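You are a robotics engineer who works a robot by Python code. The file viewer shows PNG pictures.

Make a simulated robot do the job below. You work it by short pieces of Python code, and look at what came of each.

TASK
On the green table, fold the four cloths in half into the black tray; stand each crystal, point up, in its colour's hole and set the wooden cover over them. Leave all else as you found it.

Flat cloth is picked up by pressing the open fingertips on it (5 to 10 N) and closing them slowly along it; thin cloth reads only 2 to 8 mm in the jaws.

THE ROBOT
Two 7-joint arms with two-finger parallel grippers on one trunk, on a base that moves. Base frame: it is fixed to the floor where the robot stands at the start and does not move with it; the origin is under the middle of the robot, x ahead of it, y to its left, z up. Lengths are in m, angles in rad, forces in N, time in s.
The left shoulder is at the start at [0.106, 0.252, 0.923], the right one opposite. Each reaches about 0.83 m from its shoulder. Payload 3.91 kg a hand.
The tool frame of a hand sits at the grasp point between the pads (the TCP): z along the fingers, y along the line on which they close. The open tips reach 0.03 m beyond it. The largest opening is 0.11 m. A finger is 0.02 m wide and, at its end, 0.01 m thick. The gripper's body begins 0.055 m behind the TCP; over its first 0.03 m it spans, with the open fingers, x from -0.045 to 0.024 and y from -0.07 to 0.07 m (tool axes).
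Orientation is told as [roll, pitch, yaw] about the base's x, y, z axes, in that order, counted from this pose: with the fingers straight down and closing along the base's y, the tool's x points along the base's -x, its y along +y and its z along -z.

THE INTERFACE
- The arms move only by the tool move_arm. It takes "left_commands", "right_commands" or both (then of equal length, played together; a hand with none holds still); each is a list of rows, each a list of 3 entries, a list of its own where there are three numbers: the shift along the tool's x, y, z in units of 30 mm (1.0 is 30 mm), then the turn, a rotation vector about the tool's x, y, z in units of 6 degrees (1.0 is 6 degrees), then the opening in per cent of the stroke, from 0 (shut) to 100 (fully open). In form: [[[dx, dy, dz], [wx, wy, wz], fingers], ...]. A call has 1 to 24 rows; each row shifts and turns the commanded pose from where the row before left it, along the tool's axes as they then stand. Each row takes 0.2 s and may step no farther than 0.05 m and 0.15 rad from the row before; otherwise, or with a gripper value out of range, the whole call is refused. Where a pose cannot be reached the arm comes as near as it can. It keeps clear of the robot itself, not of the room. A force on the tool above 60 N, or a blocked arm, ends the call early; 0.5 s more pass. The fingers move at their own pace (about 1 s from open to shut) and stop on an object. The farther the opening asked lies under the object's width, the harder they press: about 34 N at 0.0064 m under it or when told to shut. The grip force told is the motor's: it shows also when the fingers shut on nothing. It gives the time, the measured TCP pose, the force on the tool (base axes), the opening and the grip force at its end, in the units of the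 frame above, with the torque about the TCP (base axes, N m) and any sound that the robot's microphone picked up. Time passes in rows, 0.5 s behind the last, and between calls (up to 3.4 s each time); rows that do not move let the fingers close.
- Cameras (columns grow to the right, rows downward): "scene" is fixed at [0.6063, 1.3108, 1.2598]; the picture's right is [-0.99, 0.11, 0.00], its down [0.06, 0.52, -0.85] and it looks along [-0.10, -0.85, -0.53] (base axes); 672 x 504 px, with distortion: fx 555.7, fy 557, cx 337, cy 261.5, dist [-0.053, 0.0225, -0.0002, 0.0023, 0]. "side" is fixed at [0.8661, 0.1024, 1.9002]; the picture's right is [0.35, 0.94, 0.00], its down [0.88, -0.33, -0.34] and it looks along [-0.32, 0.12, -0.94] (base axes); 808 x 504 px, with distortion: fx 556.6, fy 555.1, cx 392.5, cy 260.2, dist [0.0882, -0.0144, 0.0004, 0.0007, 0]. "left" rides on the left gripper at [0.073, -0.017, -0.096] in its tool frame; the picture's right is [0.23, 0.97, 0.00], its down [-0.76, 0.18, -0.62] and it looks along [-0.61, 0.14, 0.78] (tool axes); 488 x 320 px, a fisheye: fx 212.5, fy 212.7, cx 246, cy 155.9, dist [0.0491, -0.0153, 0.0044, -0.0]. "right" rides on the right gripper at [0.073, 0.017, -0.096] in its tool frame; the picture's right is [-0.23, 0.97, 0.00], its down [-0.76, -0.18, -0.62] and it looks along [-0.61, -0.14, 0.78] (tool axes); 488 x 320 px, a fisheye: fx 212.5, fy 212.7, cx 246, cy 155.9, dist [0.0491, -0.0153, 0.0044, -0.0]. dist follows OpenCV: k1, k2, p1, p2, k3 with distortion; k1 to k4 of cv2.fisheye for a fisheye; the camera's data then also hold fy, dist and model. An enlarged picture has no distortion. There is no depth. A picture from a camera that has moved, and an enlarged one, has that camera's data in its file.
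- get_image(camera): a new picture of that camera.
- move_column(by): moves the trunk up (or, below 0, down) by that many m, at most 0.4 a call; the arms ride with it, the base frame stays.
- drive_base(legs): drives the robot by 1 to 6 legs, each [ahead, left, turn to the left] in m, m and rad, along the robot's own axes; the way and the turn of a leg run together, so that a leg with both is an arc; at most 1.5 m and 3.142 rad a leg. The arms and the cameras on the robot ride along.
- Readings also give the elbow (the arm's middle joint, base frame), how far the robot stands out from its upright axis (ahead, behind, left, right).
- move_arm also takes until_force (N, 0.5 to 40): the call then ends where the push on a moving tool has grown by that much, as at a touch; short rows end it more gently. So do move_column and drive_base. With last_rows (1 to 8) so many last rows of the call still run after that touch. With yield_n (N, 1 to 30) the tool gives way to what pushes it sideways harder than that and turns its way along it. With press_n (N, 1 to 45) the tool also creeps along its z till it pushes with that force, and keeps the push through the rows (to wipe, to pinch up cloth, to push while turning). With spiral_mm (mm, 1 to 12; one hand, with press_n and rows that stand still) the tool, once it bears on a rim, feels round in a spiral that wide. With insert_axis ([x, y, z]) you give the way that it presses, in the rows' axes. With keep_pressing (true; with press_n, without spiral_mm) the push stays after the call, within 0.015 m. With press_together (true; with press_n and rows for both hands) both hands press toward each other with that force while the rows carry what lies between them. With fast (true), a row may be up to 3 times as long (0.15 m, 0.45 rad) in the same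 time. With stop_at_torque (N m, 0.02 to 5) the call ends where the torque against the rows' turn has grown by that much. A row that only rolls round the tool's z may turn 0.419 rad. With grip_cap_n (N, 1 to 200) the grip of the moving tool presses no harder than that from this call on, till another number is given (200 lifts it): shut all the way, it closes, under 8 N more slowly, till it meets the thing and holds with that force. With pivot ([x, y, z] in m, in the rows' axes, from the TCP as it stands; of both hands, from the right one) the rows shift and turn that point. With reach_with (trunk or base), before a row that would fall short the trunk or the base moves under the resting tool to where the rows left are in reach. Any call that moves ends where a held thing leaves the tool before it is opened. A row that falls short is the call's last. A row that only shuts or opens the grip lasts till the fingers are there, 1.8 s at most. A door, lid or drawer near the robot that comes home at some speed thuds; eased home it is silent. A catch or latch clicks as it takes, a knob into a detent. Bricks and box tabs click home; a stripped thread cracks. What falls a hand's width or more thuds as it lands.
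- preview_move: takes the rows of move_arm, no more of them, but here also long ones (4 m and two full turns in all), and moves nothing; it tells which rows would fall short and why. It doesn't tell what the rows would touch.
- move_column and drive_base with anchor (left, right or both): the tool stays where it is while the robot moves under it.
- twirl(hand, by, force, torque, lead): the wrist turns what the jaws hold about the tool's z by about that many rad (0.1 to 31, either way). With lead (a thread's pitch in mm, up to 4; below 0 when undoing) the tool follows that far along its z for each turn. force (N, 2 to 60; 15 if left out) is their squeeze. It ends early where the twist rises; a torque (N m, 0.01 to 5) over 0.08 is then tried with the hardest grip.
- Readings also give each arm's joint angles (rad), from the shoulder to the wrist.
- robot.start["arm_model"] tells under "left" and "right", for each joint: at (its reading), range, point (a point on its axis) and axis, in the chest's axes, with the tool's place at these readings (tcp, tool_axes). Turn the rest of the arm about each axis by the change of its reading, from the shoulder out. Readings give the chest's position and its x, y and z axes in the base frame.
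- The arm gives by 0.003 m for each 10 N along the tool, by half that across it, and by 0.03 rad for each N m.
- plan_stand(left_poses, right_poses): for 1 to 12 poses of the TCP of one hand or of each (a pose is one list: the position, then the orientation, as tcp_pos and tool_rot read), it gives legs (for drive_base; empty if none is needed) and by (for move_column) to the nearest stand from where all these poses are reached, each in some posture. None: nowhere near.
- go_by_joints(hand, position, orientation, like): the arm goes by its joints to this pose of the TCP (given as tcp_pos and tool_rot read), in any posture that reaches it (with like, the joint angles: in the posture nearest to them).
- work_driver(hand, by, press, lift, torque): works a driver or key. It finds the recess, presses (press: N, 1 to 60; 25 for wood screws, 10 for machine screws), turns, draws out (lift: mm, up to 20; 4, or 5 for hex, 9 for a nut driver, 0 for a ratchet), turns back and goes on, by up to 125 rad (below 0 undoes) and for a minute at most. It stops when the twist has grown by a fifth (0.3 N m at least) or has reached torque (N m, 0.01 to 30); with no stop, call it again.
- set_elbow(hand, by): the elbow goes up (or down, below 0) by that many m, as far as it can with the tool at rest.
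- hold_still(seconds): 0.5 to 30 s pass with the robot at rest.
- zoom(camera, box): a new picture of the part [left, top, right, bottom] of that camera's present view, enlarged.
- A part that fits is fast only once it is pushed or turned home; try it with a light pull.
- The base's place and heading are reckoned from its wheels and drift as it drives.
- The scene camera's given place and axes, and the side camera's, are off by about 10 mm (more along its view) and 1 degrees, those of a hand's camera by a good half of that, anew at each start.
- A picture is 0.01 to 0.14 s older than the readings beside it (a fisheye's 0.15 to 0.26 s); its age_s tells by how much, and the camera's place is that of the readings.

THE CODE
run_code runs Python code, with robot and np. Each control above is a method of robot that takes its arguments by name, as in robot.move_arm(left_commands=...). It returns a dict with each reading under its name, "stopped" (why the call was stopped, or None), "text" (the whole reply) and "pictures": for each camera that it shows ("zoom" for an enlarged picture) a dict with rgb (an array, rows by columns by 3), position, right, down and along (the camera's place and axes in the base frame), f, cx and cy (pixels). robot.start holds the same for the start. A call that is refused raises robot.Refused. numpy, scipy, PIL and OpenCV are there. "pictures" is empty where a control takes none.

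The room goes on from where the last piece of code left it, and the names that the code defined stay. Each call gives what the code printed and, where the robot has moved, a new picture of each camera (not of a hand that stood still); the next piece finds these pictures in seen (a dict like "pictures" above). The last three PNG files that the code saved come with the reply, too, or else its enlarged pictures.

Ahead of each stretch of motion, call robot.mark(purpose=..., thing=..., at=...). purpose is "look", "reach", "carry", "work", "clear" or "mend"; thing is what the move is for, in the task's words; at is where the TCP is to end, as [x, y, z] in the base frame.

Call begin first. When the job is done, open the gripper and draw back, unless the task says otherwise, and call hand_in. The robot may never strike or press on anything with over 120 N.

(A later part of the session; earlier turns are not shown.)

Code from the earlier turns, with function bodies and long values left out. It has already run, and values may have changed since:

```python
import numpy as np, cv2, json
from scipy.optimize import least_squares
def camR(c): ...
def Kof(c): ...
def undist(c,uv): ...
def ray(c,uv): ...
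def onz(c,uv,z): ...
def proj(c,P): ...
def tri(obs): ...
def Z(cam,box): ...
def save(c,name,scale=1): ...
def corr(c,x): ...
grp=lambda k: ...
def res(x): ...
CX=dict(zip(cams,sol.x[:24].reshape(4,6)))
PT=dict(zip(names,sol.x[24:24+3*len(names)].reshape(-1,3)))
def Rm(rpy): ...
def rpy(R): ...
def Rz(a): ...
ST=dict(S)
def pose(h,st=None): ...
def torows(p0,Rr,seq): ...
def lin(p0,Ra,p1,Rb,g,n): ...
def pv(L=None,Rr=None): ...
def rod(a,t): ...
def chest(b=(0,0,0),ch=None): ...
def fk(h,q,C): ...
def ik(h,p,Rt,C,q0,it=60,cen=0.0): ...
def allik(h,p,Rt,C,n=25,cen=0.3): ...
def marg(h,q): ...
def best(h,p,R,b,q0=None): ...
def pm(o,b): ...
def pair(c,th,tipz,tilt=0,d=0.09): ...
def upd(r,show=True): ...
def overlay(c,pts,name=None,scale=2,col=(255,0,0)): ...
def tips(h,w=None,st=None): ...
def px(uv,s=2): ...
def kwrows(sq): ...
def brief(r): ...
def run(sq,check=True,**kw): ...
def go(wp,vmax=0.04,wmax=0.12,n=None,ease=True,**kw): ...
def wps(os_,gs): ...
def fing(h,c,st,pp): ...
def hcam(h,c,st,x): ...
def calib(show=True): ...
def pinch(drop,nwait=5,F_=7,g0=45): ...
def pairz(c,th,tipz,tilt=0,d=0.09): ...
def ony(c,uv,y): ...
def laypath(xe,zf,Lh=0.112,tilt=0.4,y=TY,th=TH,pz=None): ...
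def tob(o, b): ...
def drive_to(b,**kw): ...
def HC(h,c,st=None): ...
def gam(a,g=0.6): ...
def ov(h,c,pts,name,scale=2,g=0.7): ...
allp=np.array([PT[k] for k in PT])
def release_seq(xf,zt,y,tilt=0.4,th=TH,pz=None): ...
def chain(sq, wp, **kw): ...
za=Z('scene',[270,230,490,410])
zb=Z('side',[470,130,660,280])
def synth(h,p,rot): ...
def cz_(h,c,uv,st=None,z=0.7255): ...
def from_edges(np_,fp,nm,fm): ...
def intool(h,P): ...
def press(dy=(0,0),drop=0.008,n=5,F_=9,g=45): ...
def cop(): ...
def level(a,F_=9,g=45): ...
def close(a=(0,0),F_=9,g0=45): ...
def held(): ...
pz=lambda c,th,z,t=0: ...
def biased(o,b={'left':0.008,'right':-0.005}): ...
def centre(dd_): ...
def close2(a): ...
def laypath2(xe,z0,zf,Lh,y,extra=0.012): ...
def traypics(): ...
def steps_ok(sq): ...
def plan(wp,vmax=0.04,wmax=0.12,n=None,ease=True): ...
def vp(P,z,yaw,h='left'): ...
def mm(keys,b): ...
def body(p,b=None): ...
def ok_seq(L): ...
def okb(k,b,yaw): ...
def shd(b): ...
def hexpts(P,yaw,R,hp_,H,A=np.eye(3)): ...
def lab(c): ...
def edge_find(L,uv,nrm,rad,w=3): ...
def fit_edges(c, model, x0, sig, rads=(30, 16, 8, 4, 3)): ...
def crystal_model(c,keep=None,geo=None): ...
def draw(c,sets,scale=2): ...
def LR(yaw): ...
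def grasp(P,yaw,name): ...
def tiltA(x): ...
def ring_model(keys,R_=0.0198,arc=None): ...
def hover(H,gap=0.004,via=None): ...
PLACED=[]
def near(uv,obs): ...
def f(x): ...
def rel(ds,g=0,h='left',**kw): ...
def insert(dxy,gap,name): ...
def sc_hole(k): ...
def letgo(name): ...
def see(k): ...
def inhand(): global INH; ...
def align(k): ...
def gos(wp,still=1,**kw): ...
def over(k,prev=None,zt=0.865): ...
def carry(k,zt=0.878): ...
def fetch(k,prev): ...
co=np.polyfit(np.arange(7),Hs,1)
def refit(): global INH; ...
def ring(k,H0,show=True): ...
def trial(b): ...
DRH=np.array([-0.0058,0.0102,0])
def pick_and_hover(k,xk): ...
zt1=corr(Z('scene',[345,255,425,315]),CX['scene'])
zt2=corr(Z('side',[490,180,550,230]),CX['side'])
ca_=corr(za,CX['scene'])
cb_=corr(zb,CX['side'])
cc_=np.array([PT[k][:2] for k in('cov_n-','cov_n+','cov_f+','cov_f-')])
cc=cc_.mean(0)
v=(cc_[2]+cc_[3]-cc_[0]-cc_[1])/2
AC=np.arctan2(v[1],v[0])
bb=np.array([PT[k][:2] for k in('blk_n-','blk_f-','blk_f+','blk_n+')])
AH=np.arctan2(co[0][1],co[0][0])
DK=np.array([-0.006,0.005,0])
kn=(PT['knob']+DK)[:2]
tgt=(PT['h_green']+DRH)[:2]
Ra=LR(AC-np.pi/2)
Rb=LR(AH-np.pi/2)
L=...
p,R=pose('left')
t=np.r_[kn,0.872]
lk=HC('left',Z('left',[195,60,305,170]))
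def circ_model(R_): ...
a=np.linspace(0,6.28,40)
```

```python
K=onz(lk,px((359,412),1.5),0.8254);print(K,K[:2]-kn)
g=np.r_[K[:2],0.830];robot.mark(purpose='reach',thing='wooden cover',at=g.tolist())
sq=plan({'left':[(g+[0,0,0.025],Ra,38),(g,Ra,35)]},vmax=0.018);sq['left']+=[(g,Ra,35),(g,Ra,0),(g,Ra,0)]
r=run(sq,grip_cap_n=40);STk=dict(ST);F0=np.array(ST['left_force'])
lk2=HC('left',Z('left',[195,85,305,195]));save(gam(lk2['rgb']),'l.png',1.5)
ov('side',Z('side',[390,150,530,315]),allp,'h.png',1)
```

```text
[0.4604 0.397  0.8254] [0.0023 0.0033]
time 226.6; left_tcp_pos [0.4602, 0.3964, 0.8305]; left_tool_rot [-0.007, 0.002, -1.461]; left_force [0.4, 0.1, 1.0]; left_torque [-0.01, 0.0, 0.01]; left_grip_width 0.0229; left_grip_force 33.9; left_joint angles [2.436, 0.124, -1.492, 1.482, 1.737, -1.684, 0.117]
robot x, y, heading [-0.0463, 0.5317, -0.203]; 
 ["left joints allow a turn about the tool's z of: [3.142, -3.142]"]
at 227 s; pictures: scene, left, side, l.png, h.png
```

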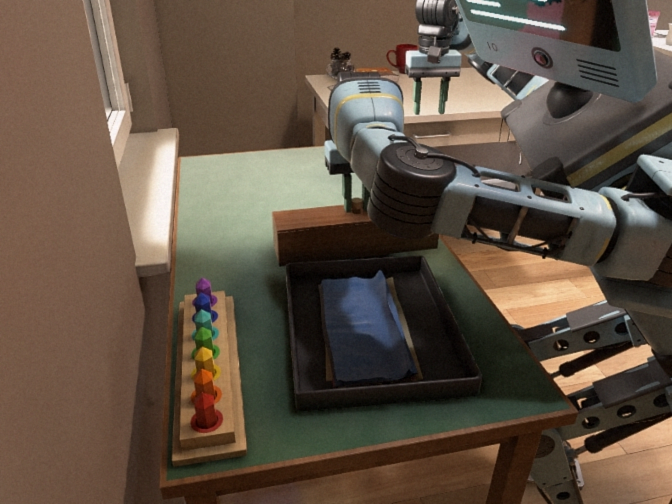

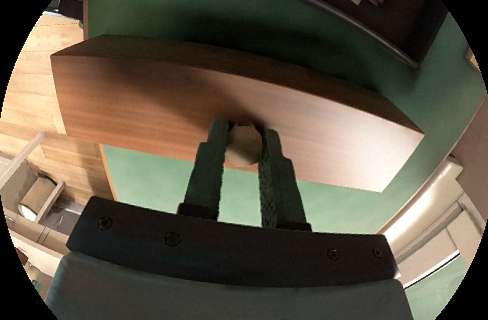

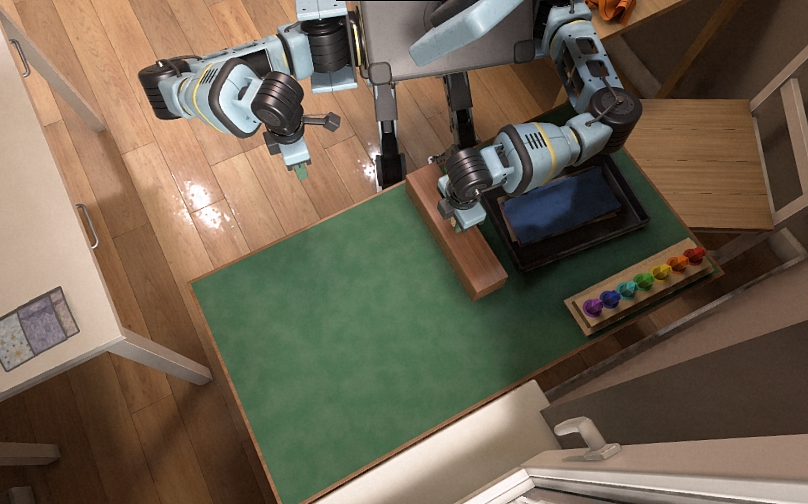

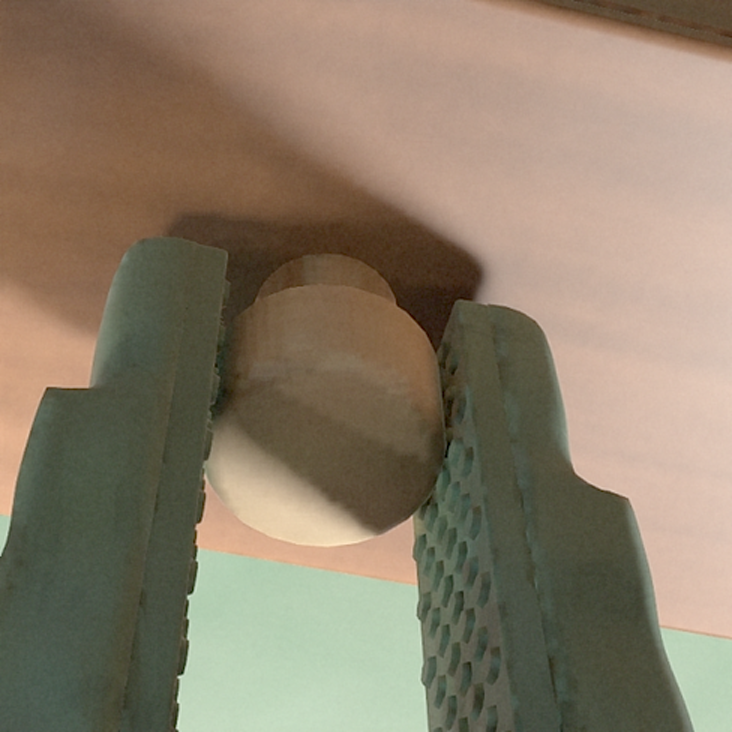

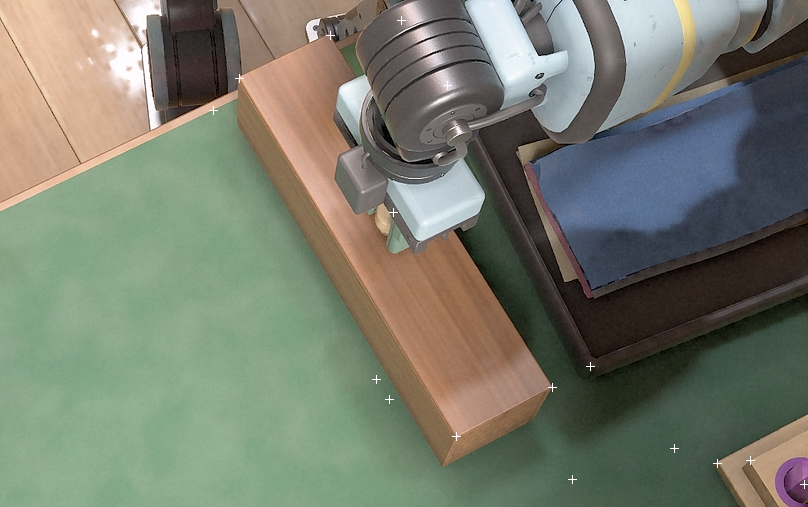

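```python
p,R=pose('left');y0=ST['left_tool_rot'][2];y1=y0+AH-AC;T=np.r_[tgt+[0.0003,-0.0005],0.926]
robot.mark(purpose='carry',thing='wooden cover',at=[T[0],T[1],0.845])
r=gos({'left':[(p+[0,0,0.03],LR(y0),0),(p+[0.005,0.015,0.075],LR(y0+0.1),0),(np.array([0.54,0.57,0.926]),LR(y0+0.95),0),(T+[-0.07,-0.025,0],LR(y1-0.06),0),(T,LR(y1),0)]},still=2,vmax=0.03,wmax=0.1)
LC,WC,HCv=0.3082,0.0756,0.0766
def box(c,yaw,tilt=(0,0)):
    # c: middle of the cover's lower rim
    A=tiltA(tilt)@Rz(yaw);return np.array([[sx*LC/2,sy*WC/2,z] for z in(0,HCv) for sx,sy in((1,1),(1,-1),(-1,-1),(-1,1))])@A.T+c
cw=np.r_[PT['h_green'][:2],0.72+ST['left_tcp_pos'][2]-0.8305]
s1=Z('side',[555,205,775,350]);s2=Z('scene',[120,200,300,480])
ov('side',s1,box(cw,AH),'h.png',1.5);ov('scene',s2,box(cw,AH),'s.png',1.5);
```

```text
time 231.4; left_tcp_pos [0.7125, 0.7234, 0.9259]; left_tool_rot [-0.004, -0.005, 0.094]; left_force [0.0, 0.2, -1.0]; left_torque [-0.02, 0.0, 0.01]; left_grip_width 0.0229; left_grip_force 33.9; left_joint angles [2.59, 0.403, -1.592, 0.543, 1.635, -1.871, 0.445]
robot x, y, heading [-0.0463, 0.5317, -0.203]; 
 ["left joints allow a turn about the tool's z of: [3.316, -2.443]"]
at 231 s; pictures: scene, left, side, h.png, s.png
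```

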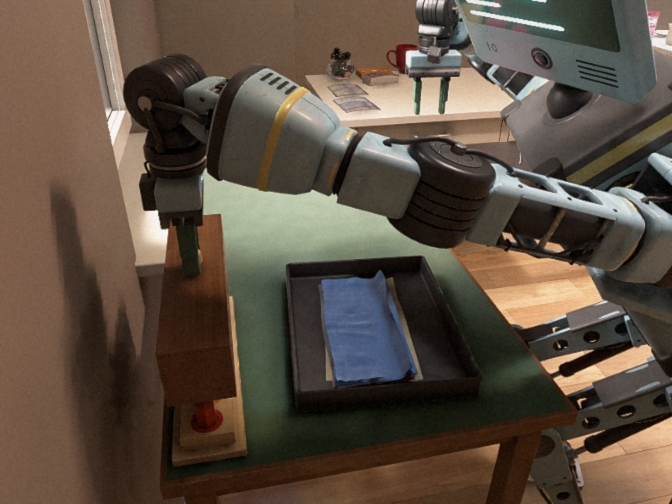

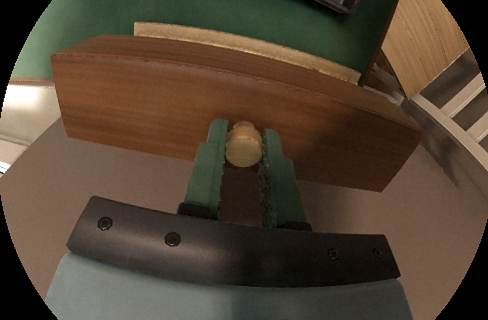

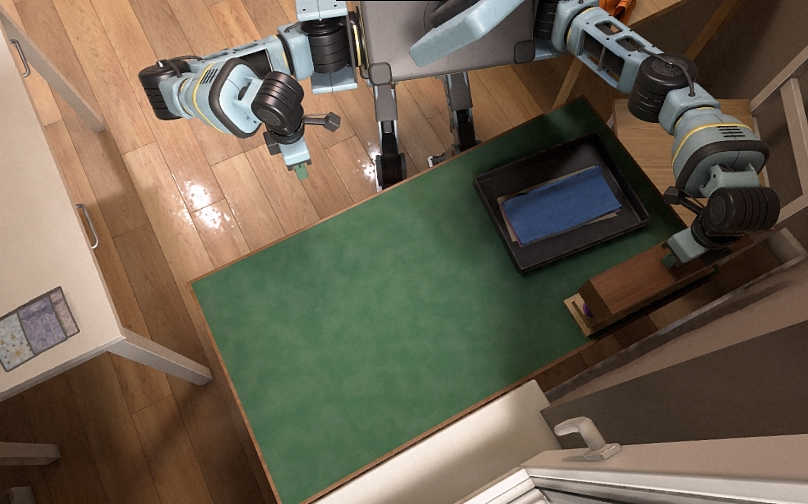

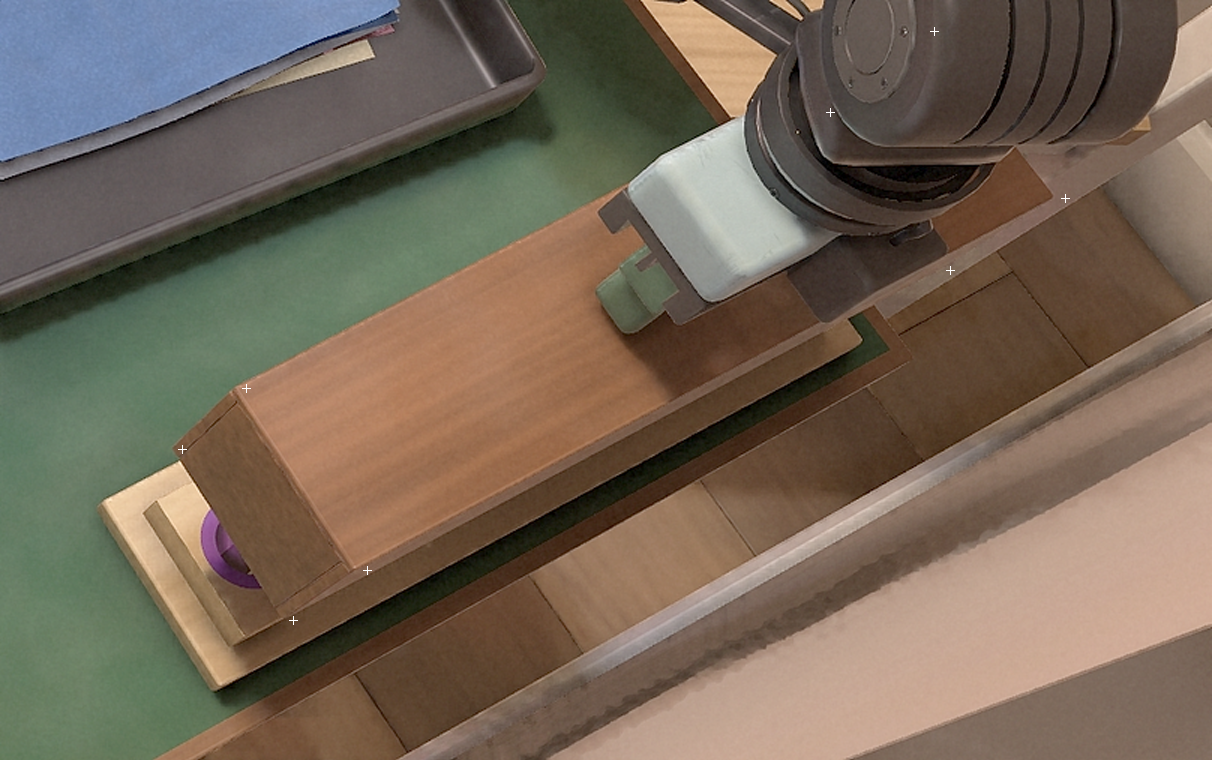

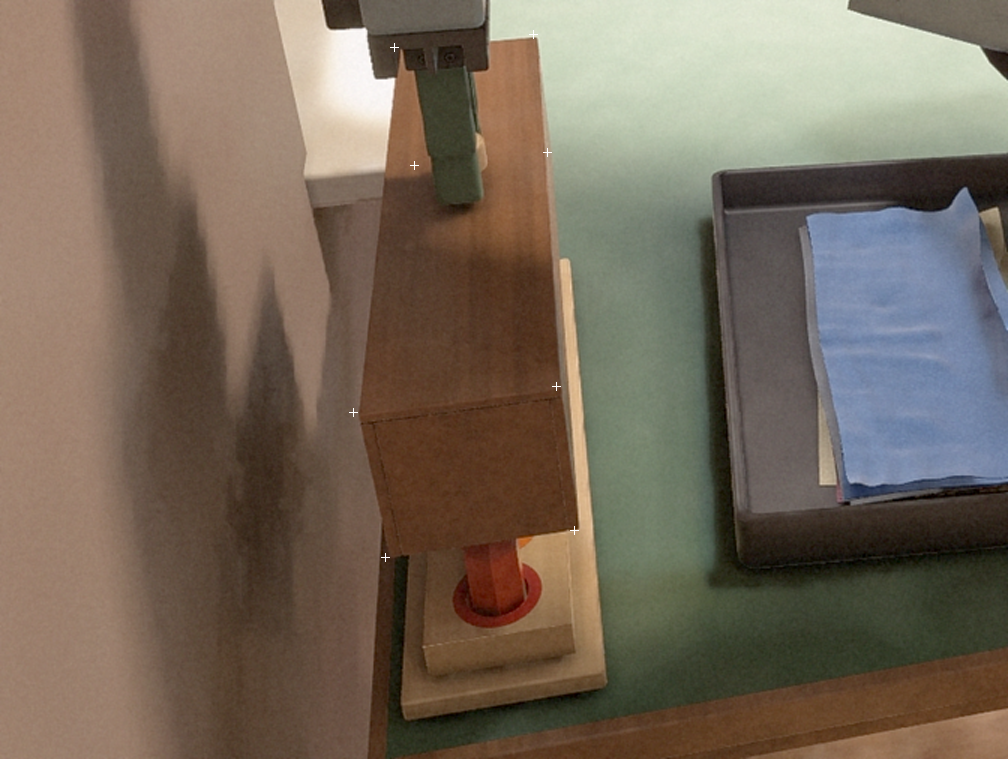

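```python
# box corners: 0 +y near,1 +y far,2 -y far,3 -y near (lower rim); 4..7 the same on top
def fitbox(obs,x0,free_dims=False):
    def f(x):
        B=box(x[:3],x[3],x[4:6]);return np.r_[np.concatenate([proj(c_,B[i])[0]-uv for c_,i,uv in obs]),x[4:6]/0.02]
    s=least_squares(f,x0,x_scale=[1e-3]*3+[.01]*3,loss='soft_l1');x=s.x
    print('offset mm',np.round((x[:3]-np.r_[bb.mean(0),0.7548])*1000,2),'yaw deg',round(np.degrees(x[3]-AH),2),'tilt deg',np.round(np.degrees(x[4:6]),2),'res',np.round(s.fun,1));return x
S1,S2=corr(s1,CX['side']),corr(s2,CX['scene'])
obs=[(S1,i,px(uv,1.5)) for i,uv in((7,(234,389)),(6,(355,570)),(3,(173,448)),(2,(282,617)),(5,(1052,197)))]+[(S2,i,px(uv,1.5)) for i,uv in((7,(538,38)),(4,(560,392)),(5,(361,415)),(0,(578,530)),(1,(389,557)))]
xb=fitbox(obs,np.r_[cw,AH,0,0])
```

```text
offset mm [-1.95 -2.15 57.38] yaw deg -0.12 tilt deg [ 0.07 -0.06] res [ 0.7 -0.8 -0.3 -0.8 -0.6  0.6  0.4  1.7  0.2  1.6  0.2  0.   0.7 -2.3 -1.3 -0.6  0.5  0.9  1.   0.9  0.1 -0.1]
at 231 s; pictures: none, as the robot has not moved
```

```python
r=rel([[0.001,0.001,-0.007],[0.001,0.0011,-0.012],[0,0,-0.013],[0,0,-0.011],[0,0,-0.006],[0,0,-0.0025],[0,0,0],[0,0,0]])
cw=np.r_[bb.mean(0),0.7548+0.006]
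s1=Z('side',[558,275,618,340]);s2=Z('scene',[155,365,260,470]);s3=Z('side',[680,222,750,285])
ov('side',s1,np.vstack([box(cw,AH),allp]),'h.png',1.5);ov('scene',s2,np.vstack([box(cw,AH),allp]),'s.png',1.5);ov('side',s3,np.vstack([box(cw,AH),allp]),'t.png',1.5);
```

```text
time 233.3; left_tcp_pos [0.714, 0.7249, 0.8745]; left_tool_rot [-0.011, -0.002, 0.092]; left_force [-0.1, 0.0, -1.5]; left_torque [0.0, -0.01, 0.0]; left_grip_width 0.0229; left_grip_force 34.2; left_joint angles [2.499, 0.492, -1.562, 0.714, 1.623, -1.794, 0.525]
robot x, y, heading [-0.0463, 0.5317, -0.203]; 
 ["left joints allow a turn about the tool's z of: [3.491, -2.443]"]
at 233 s; pictures: scene, left, side, h.png, s.png, t.png
```

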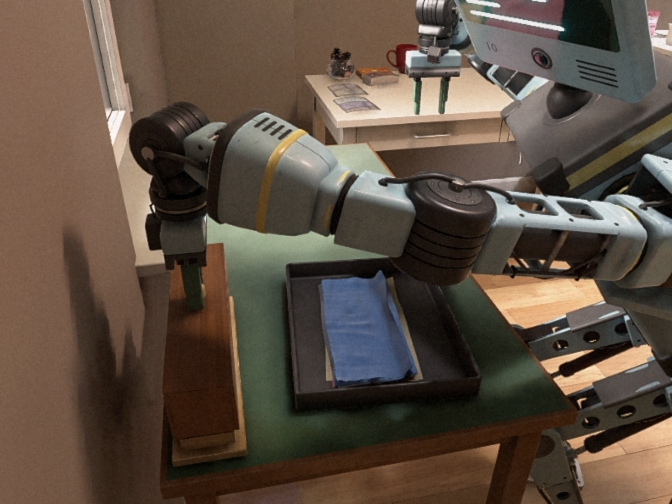

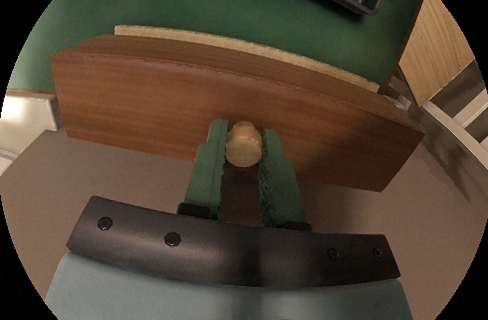

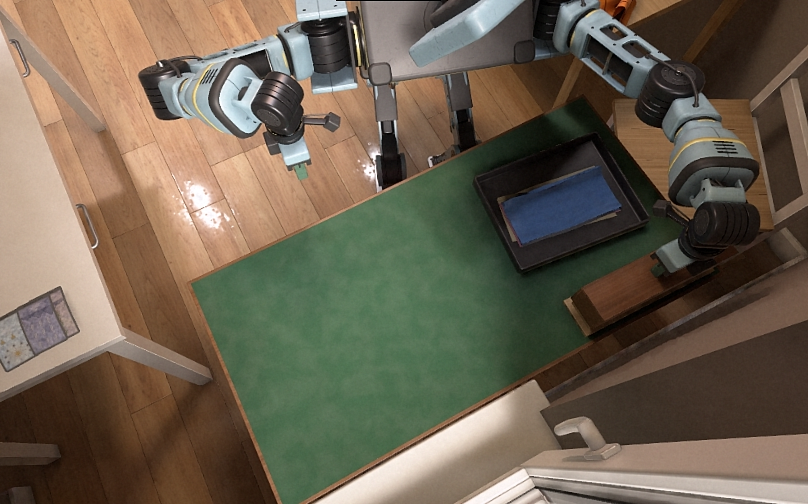

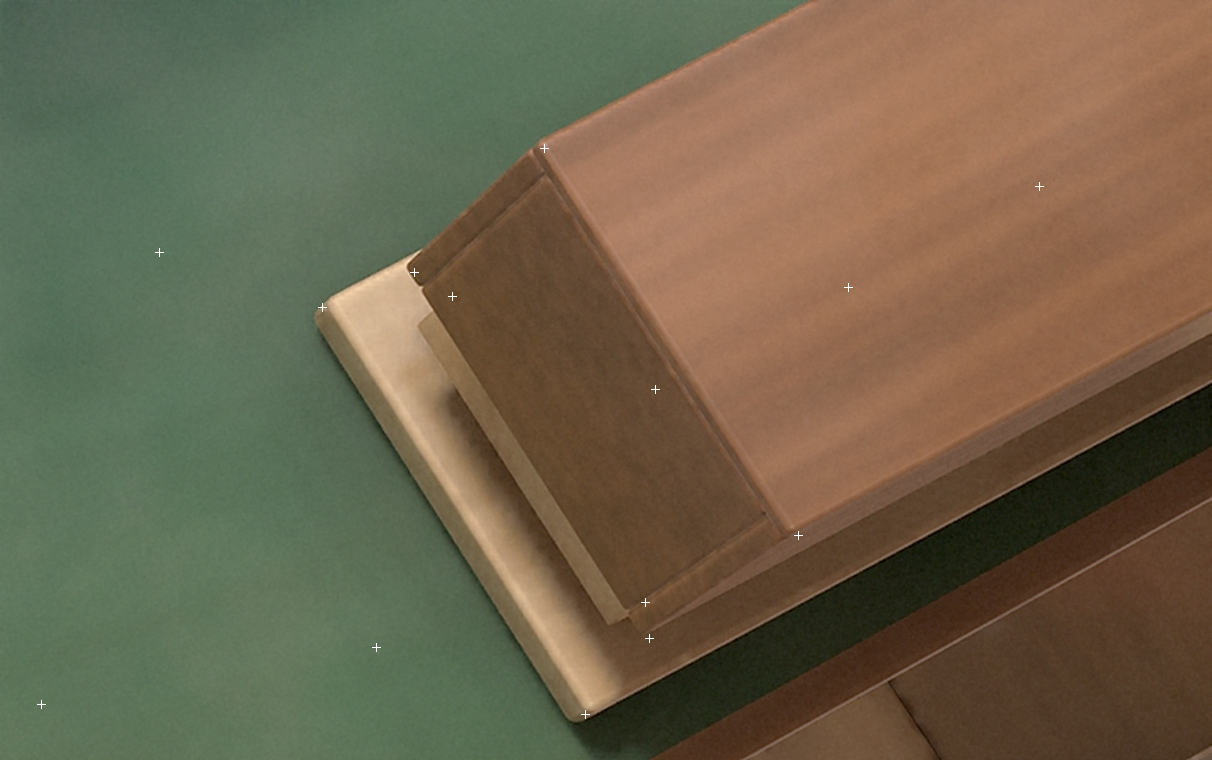

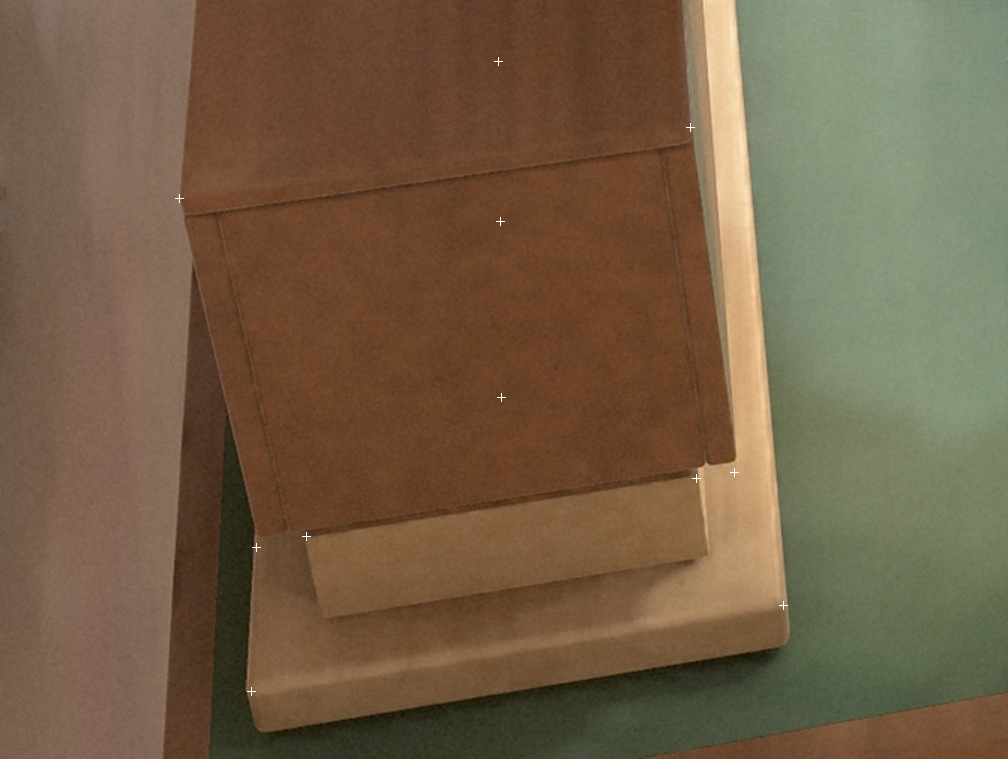

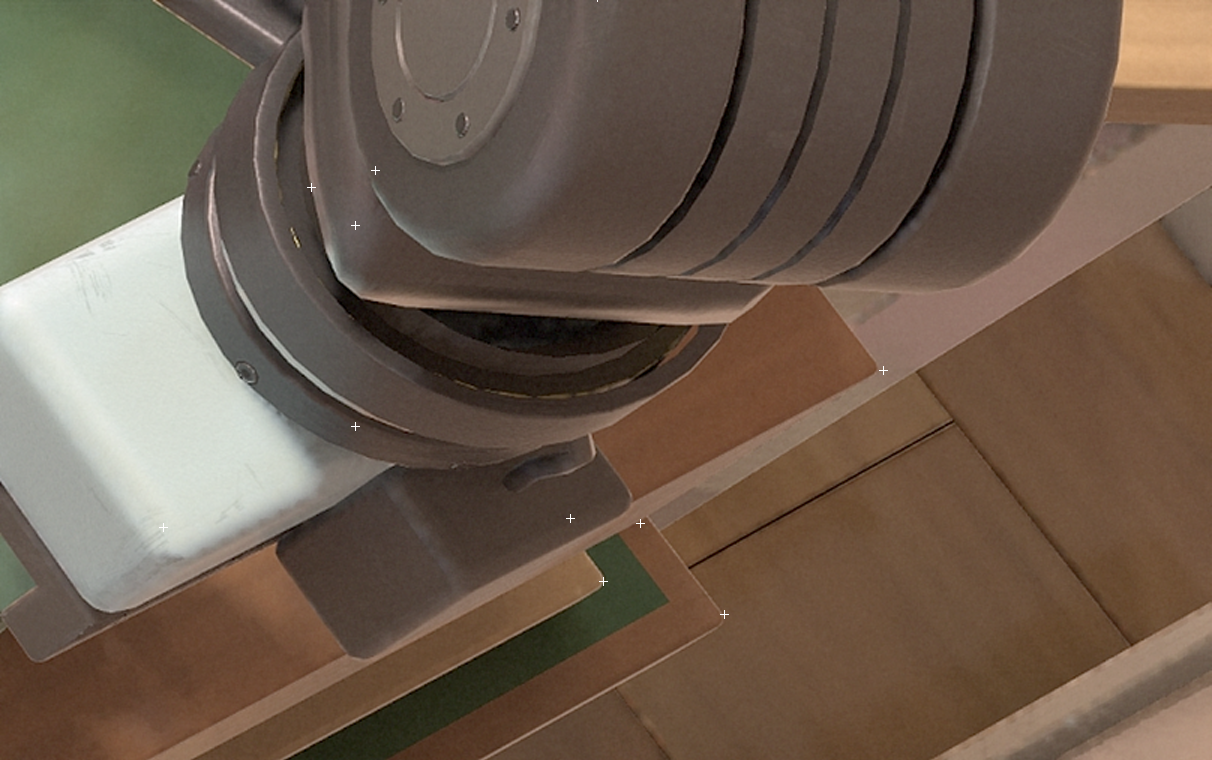

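```python
S1,S2,S3=corr(s1,CX['side']),corr(s2,CX['scene']),corr(s3,CX['side'])
obs=[(S1,i,px(uv,1.5)) for i,uv in((7,(542,142)),(6,(794,533)),(3,(405,267)),(2,(644,634)))]+[(S3,5,px((879,371),1.5))]+[(S2,i,px(uv,1.5)) for i,uv in((4,(690,124)),(5,(181,196)),(0,(736,462)),(1,(257,537)))]
xb=fitbox(obs,np.r_[cw,AH,0,0])
```

```text
offset mm [-0.5  -1.47  7.2 ] yaw deg -0.1 tilt deg [-0.41  0.12] res [-0.1  0.   0.6 -1.4  2.1  0.2 -0.8  0.3 -0.8  0.5  0.2 -1.7 -0.6 -1.7 -0.4  1.5  1.4  1.3 -0.4  0.1]
at 233 s; pictures: none, as the robot has not moved
```

```python
z0=pose('left')[0][2]
r=rel([[0.0005,0.0014,-0.0015],[0,0,-0.002],[0,0,-0.002],[0,0,-0.002]]+[[0,0,-0.004]]*7,until_force=5)
print('down mm',(z0-pose('left')[0][2])*1000)
cw=np.r_[bb.mean(0),0.734]
s1=Z('side',[558,275,618,340]);s2=Z('scene',[155,365,260,470])
ov('side',s1,box(cw,AH),'h.png',1.2);ov('scene',s2,box(cw,AH),'s.png',1.2);
```

```text
stopped stopped in row 11 (left hand): the force on the tool changed by as much as was asked; the commanded pose now lies on the row's line, as far along as the tool got; time 236.1; left_tcp_pos [0.7147, 0.7263, 0.8461]; left_tool_rot [-0.007, -0.004, 0.092]; left_force [0.1, 0.1, -0.8]; left_torque [0.09, -0.02, -0.01]; left_grip_width 0.0229; left_grip_force 34.2; left_joint angles [2.47, 0.522, -1.599, 0.77, 1.646, -1.738, 0.548]
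robot x, y, heading [-0.0463, 0.5317, -0.203]; 
 ["left joints allow a turn about the tool's z of: [3.491, -2.443]", "stopped in row 11 (left hand): the force on the tool changed by as much as was asked; the commanded pose now lies on the row's line, as far along as the tool got"]
down mm 28.40000000000009
at 236 s; pictures: scene, left, side, h.png, s.png
```

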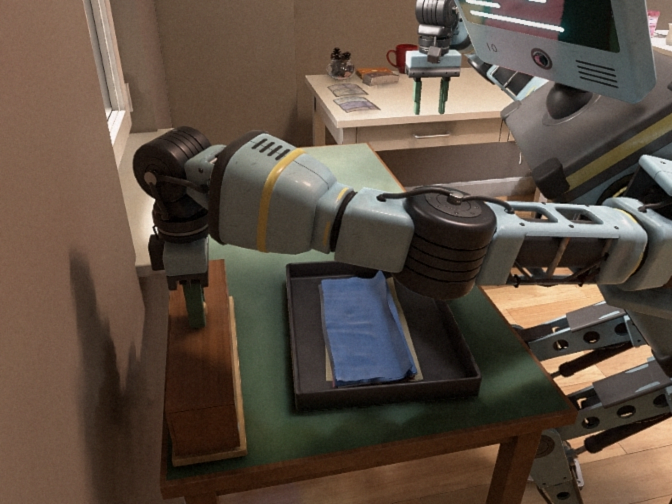

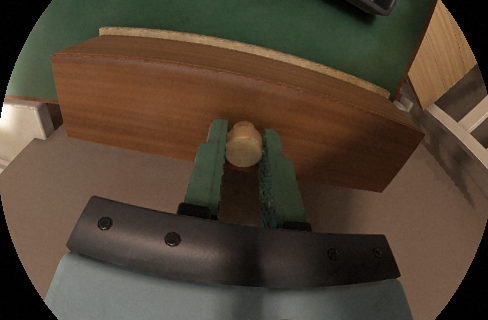

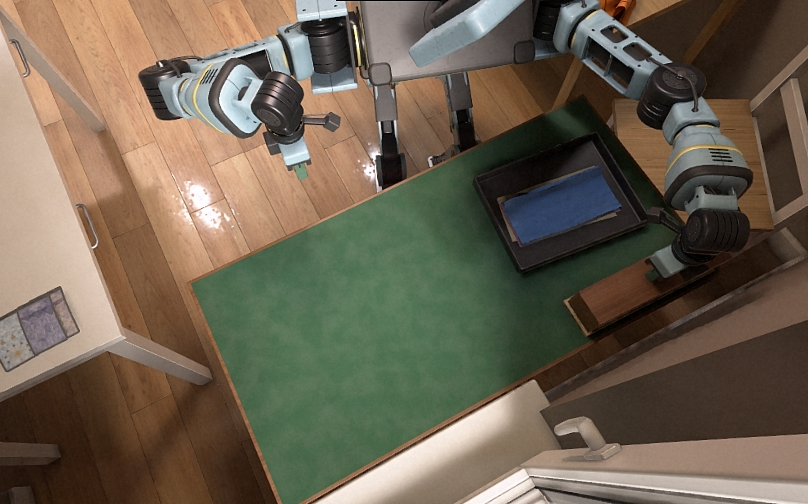

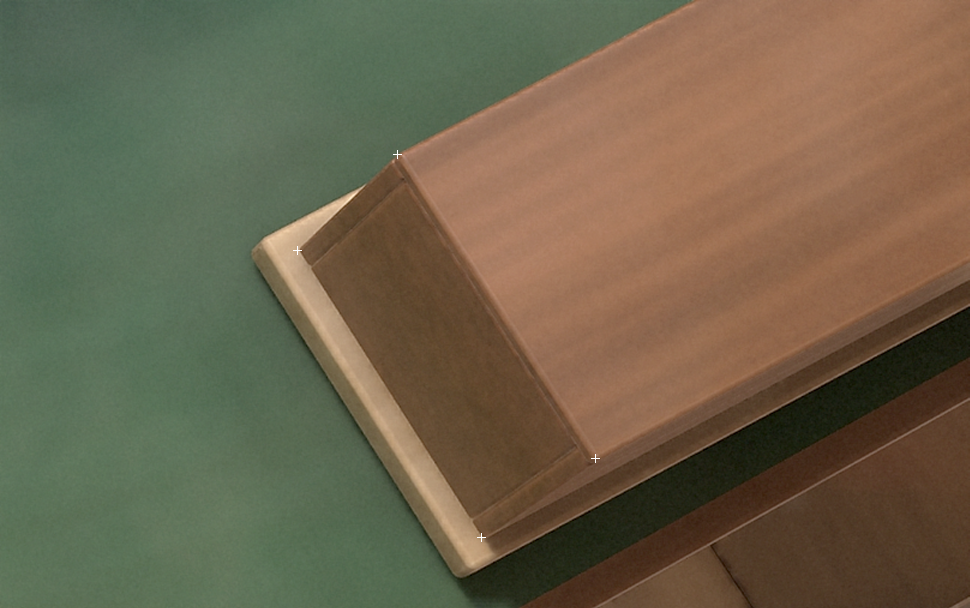

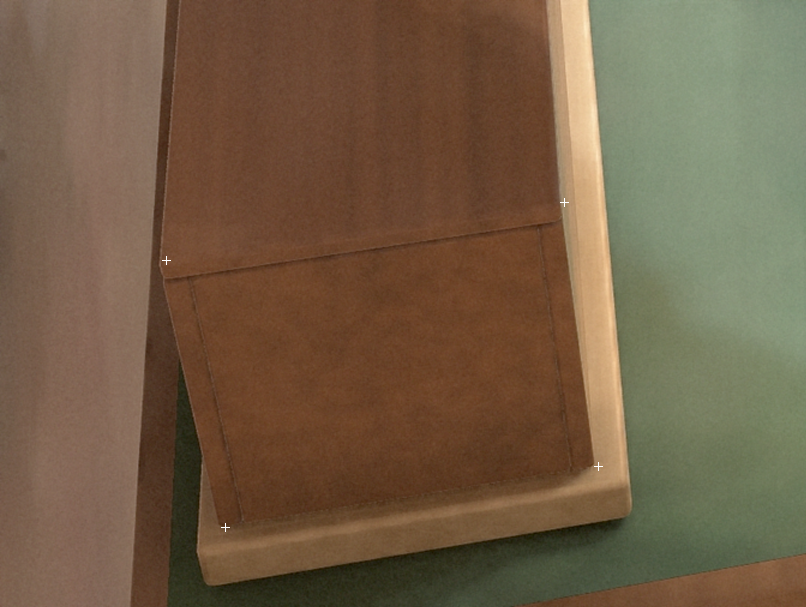

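```python
p,R=pose('left');end=np.array([0.46,0.76,0.93])
robot.mark(purpose='clear',thing='wooden cover',at=end.tolist())
sq={'left':[(p,R,34),(p+[0,0,0.005],R,40),(p+[0,0,0.02],R,50),(p+[-0.003,0,0.042],R,60)]}
sq=chain(sq,{'left':[(p+[-0.04,0.004,0.068],R,85),(end,LR(-0.15),100)]},vmax=0.04)
pr,Rr_=pose('right');n=len(sq['left']);sq['right']=[(pr,Rr_,g) for g in np.linspace(46,100,n)]
SHOW=('left','right');r=run(sq,grip_cap_n=200)
r=upd(robot.hold_still(seconds=1.0),False)
s1=Z('side',[460,120,740,350]);s2=Z('scene',[150,240,500,480]);s3=Z('scene',[315,335,435,400])
ov('side',s1,np.vstack([box(cw,AH)[4:],[PT[k] for k in PT if k.startswith(('tray','base'))]]),'h.png',1.5);save(gam(s2['rgb'],0.7),'s.png',1.6);save(gam(s3['rgb'],0.7),'t.png',1.3)
```

```text
time 239.4; left_tcp_pos [0.4591, 0.759, 0.9294]; left_tool_rot [-0.005, 0.0, -0.142]; left_force [0.0, 1.0, 0.8]; left_torque [-0.14, 0.01, 0.01]; left_grip_width 0.1088; left_grip_force 0.2; left_joint angles [2.686, 1.119, -1.44, 1.983, 1.965, -1.946, 1.014]
right_tcp_pos [0.2581, 0.1191, 0.9307]; right_tool_rot [0.0, 0.0, -1.604]; right_force [-0.1, 0.2, 0.3]; right_torque [-0.03, -0.01, 0.01]; right_grip_width 0.11; right_grip_force 0.1; right_joint angles [2.67, 1.276, -1.314, 2.178, -1.073, 2.009, -0.712]
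robot x, y, heading [-0.0463, 0.5317, -0.203]; 
 ["left joints allow a turn about the tool's z of: [4.014, -1.92]", "right joints allow a turn about the tool's z of: [3.665, -2.269]"]
at 240 s; pictures: scene, right, left, side, h.png, s.png, t.png
```

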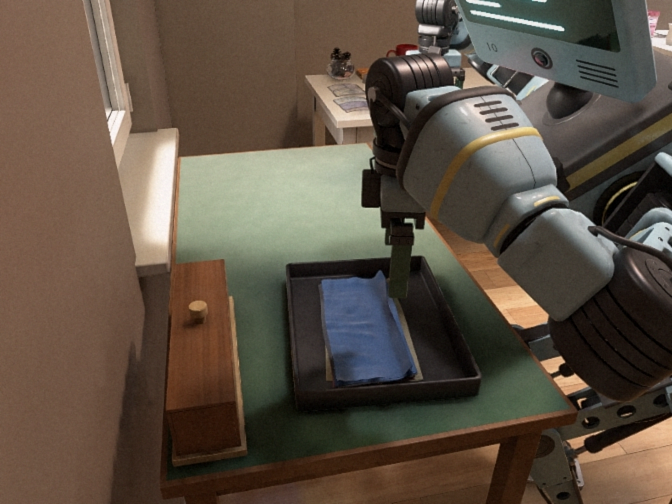

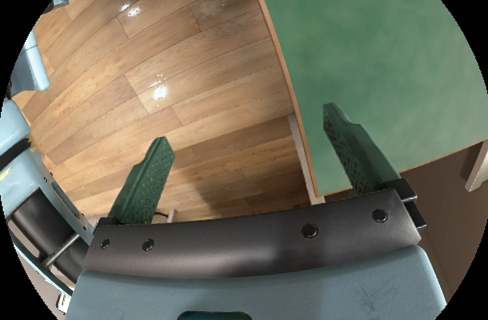

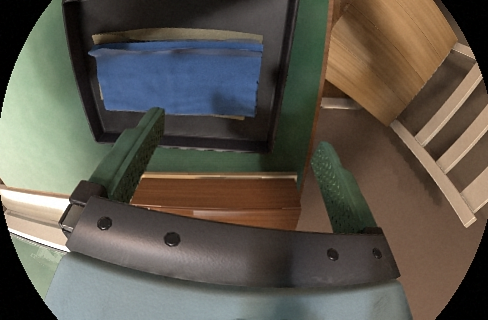

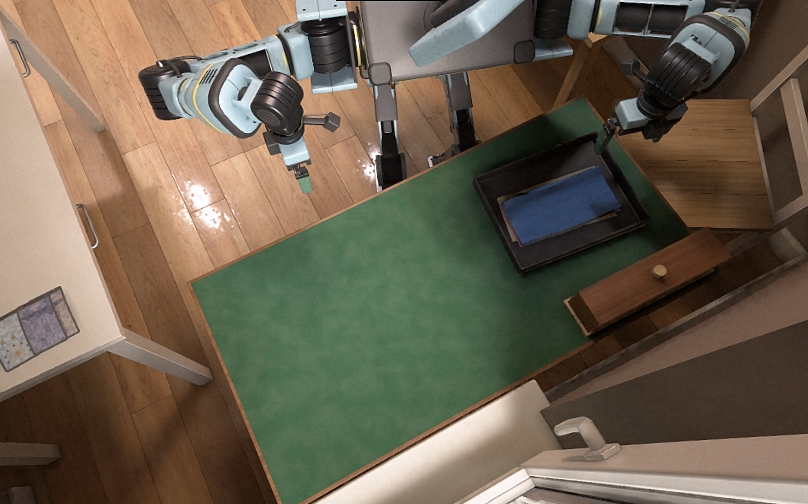

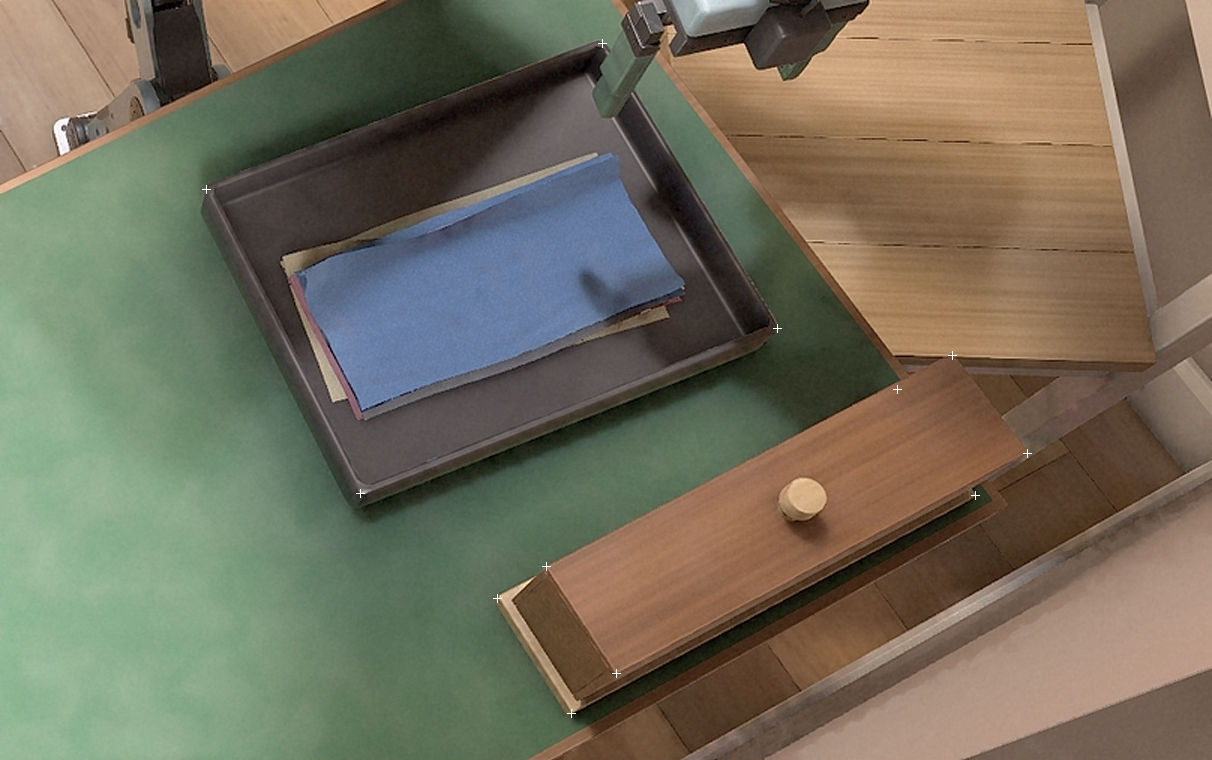

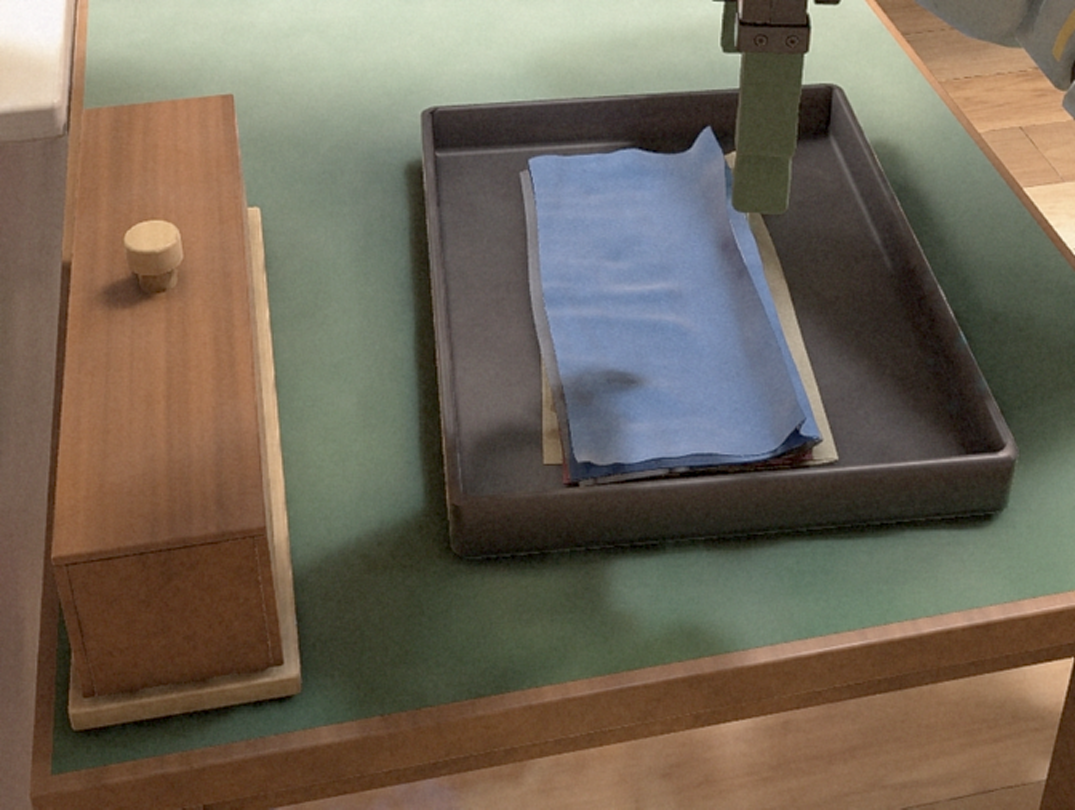

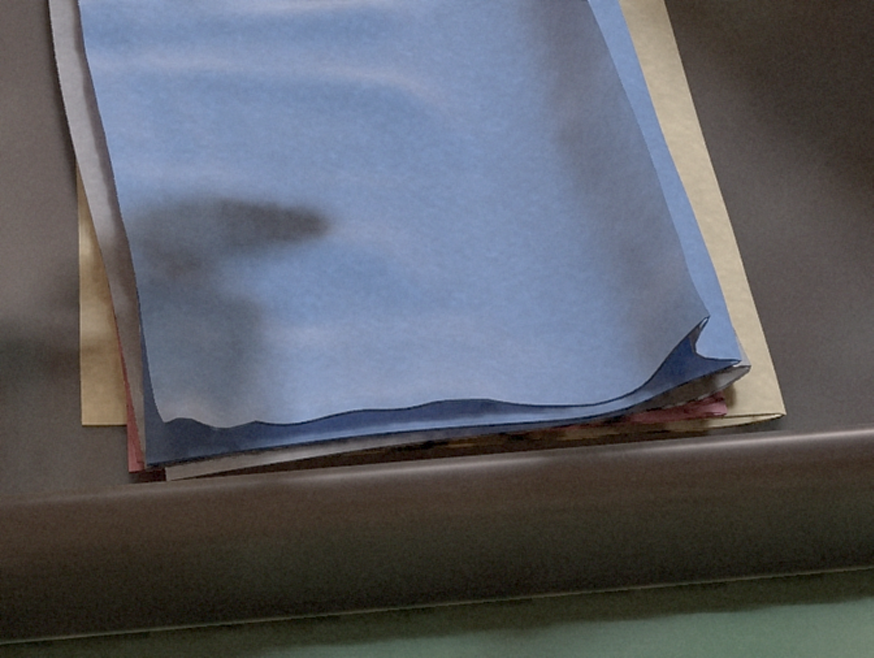

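Request:
hand_in()

```text
Handed in.
```

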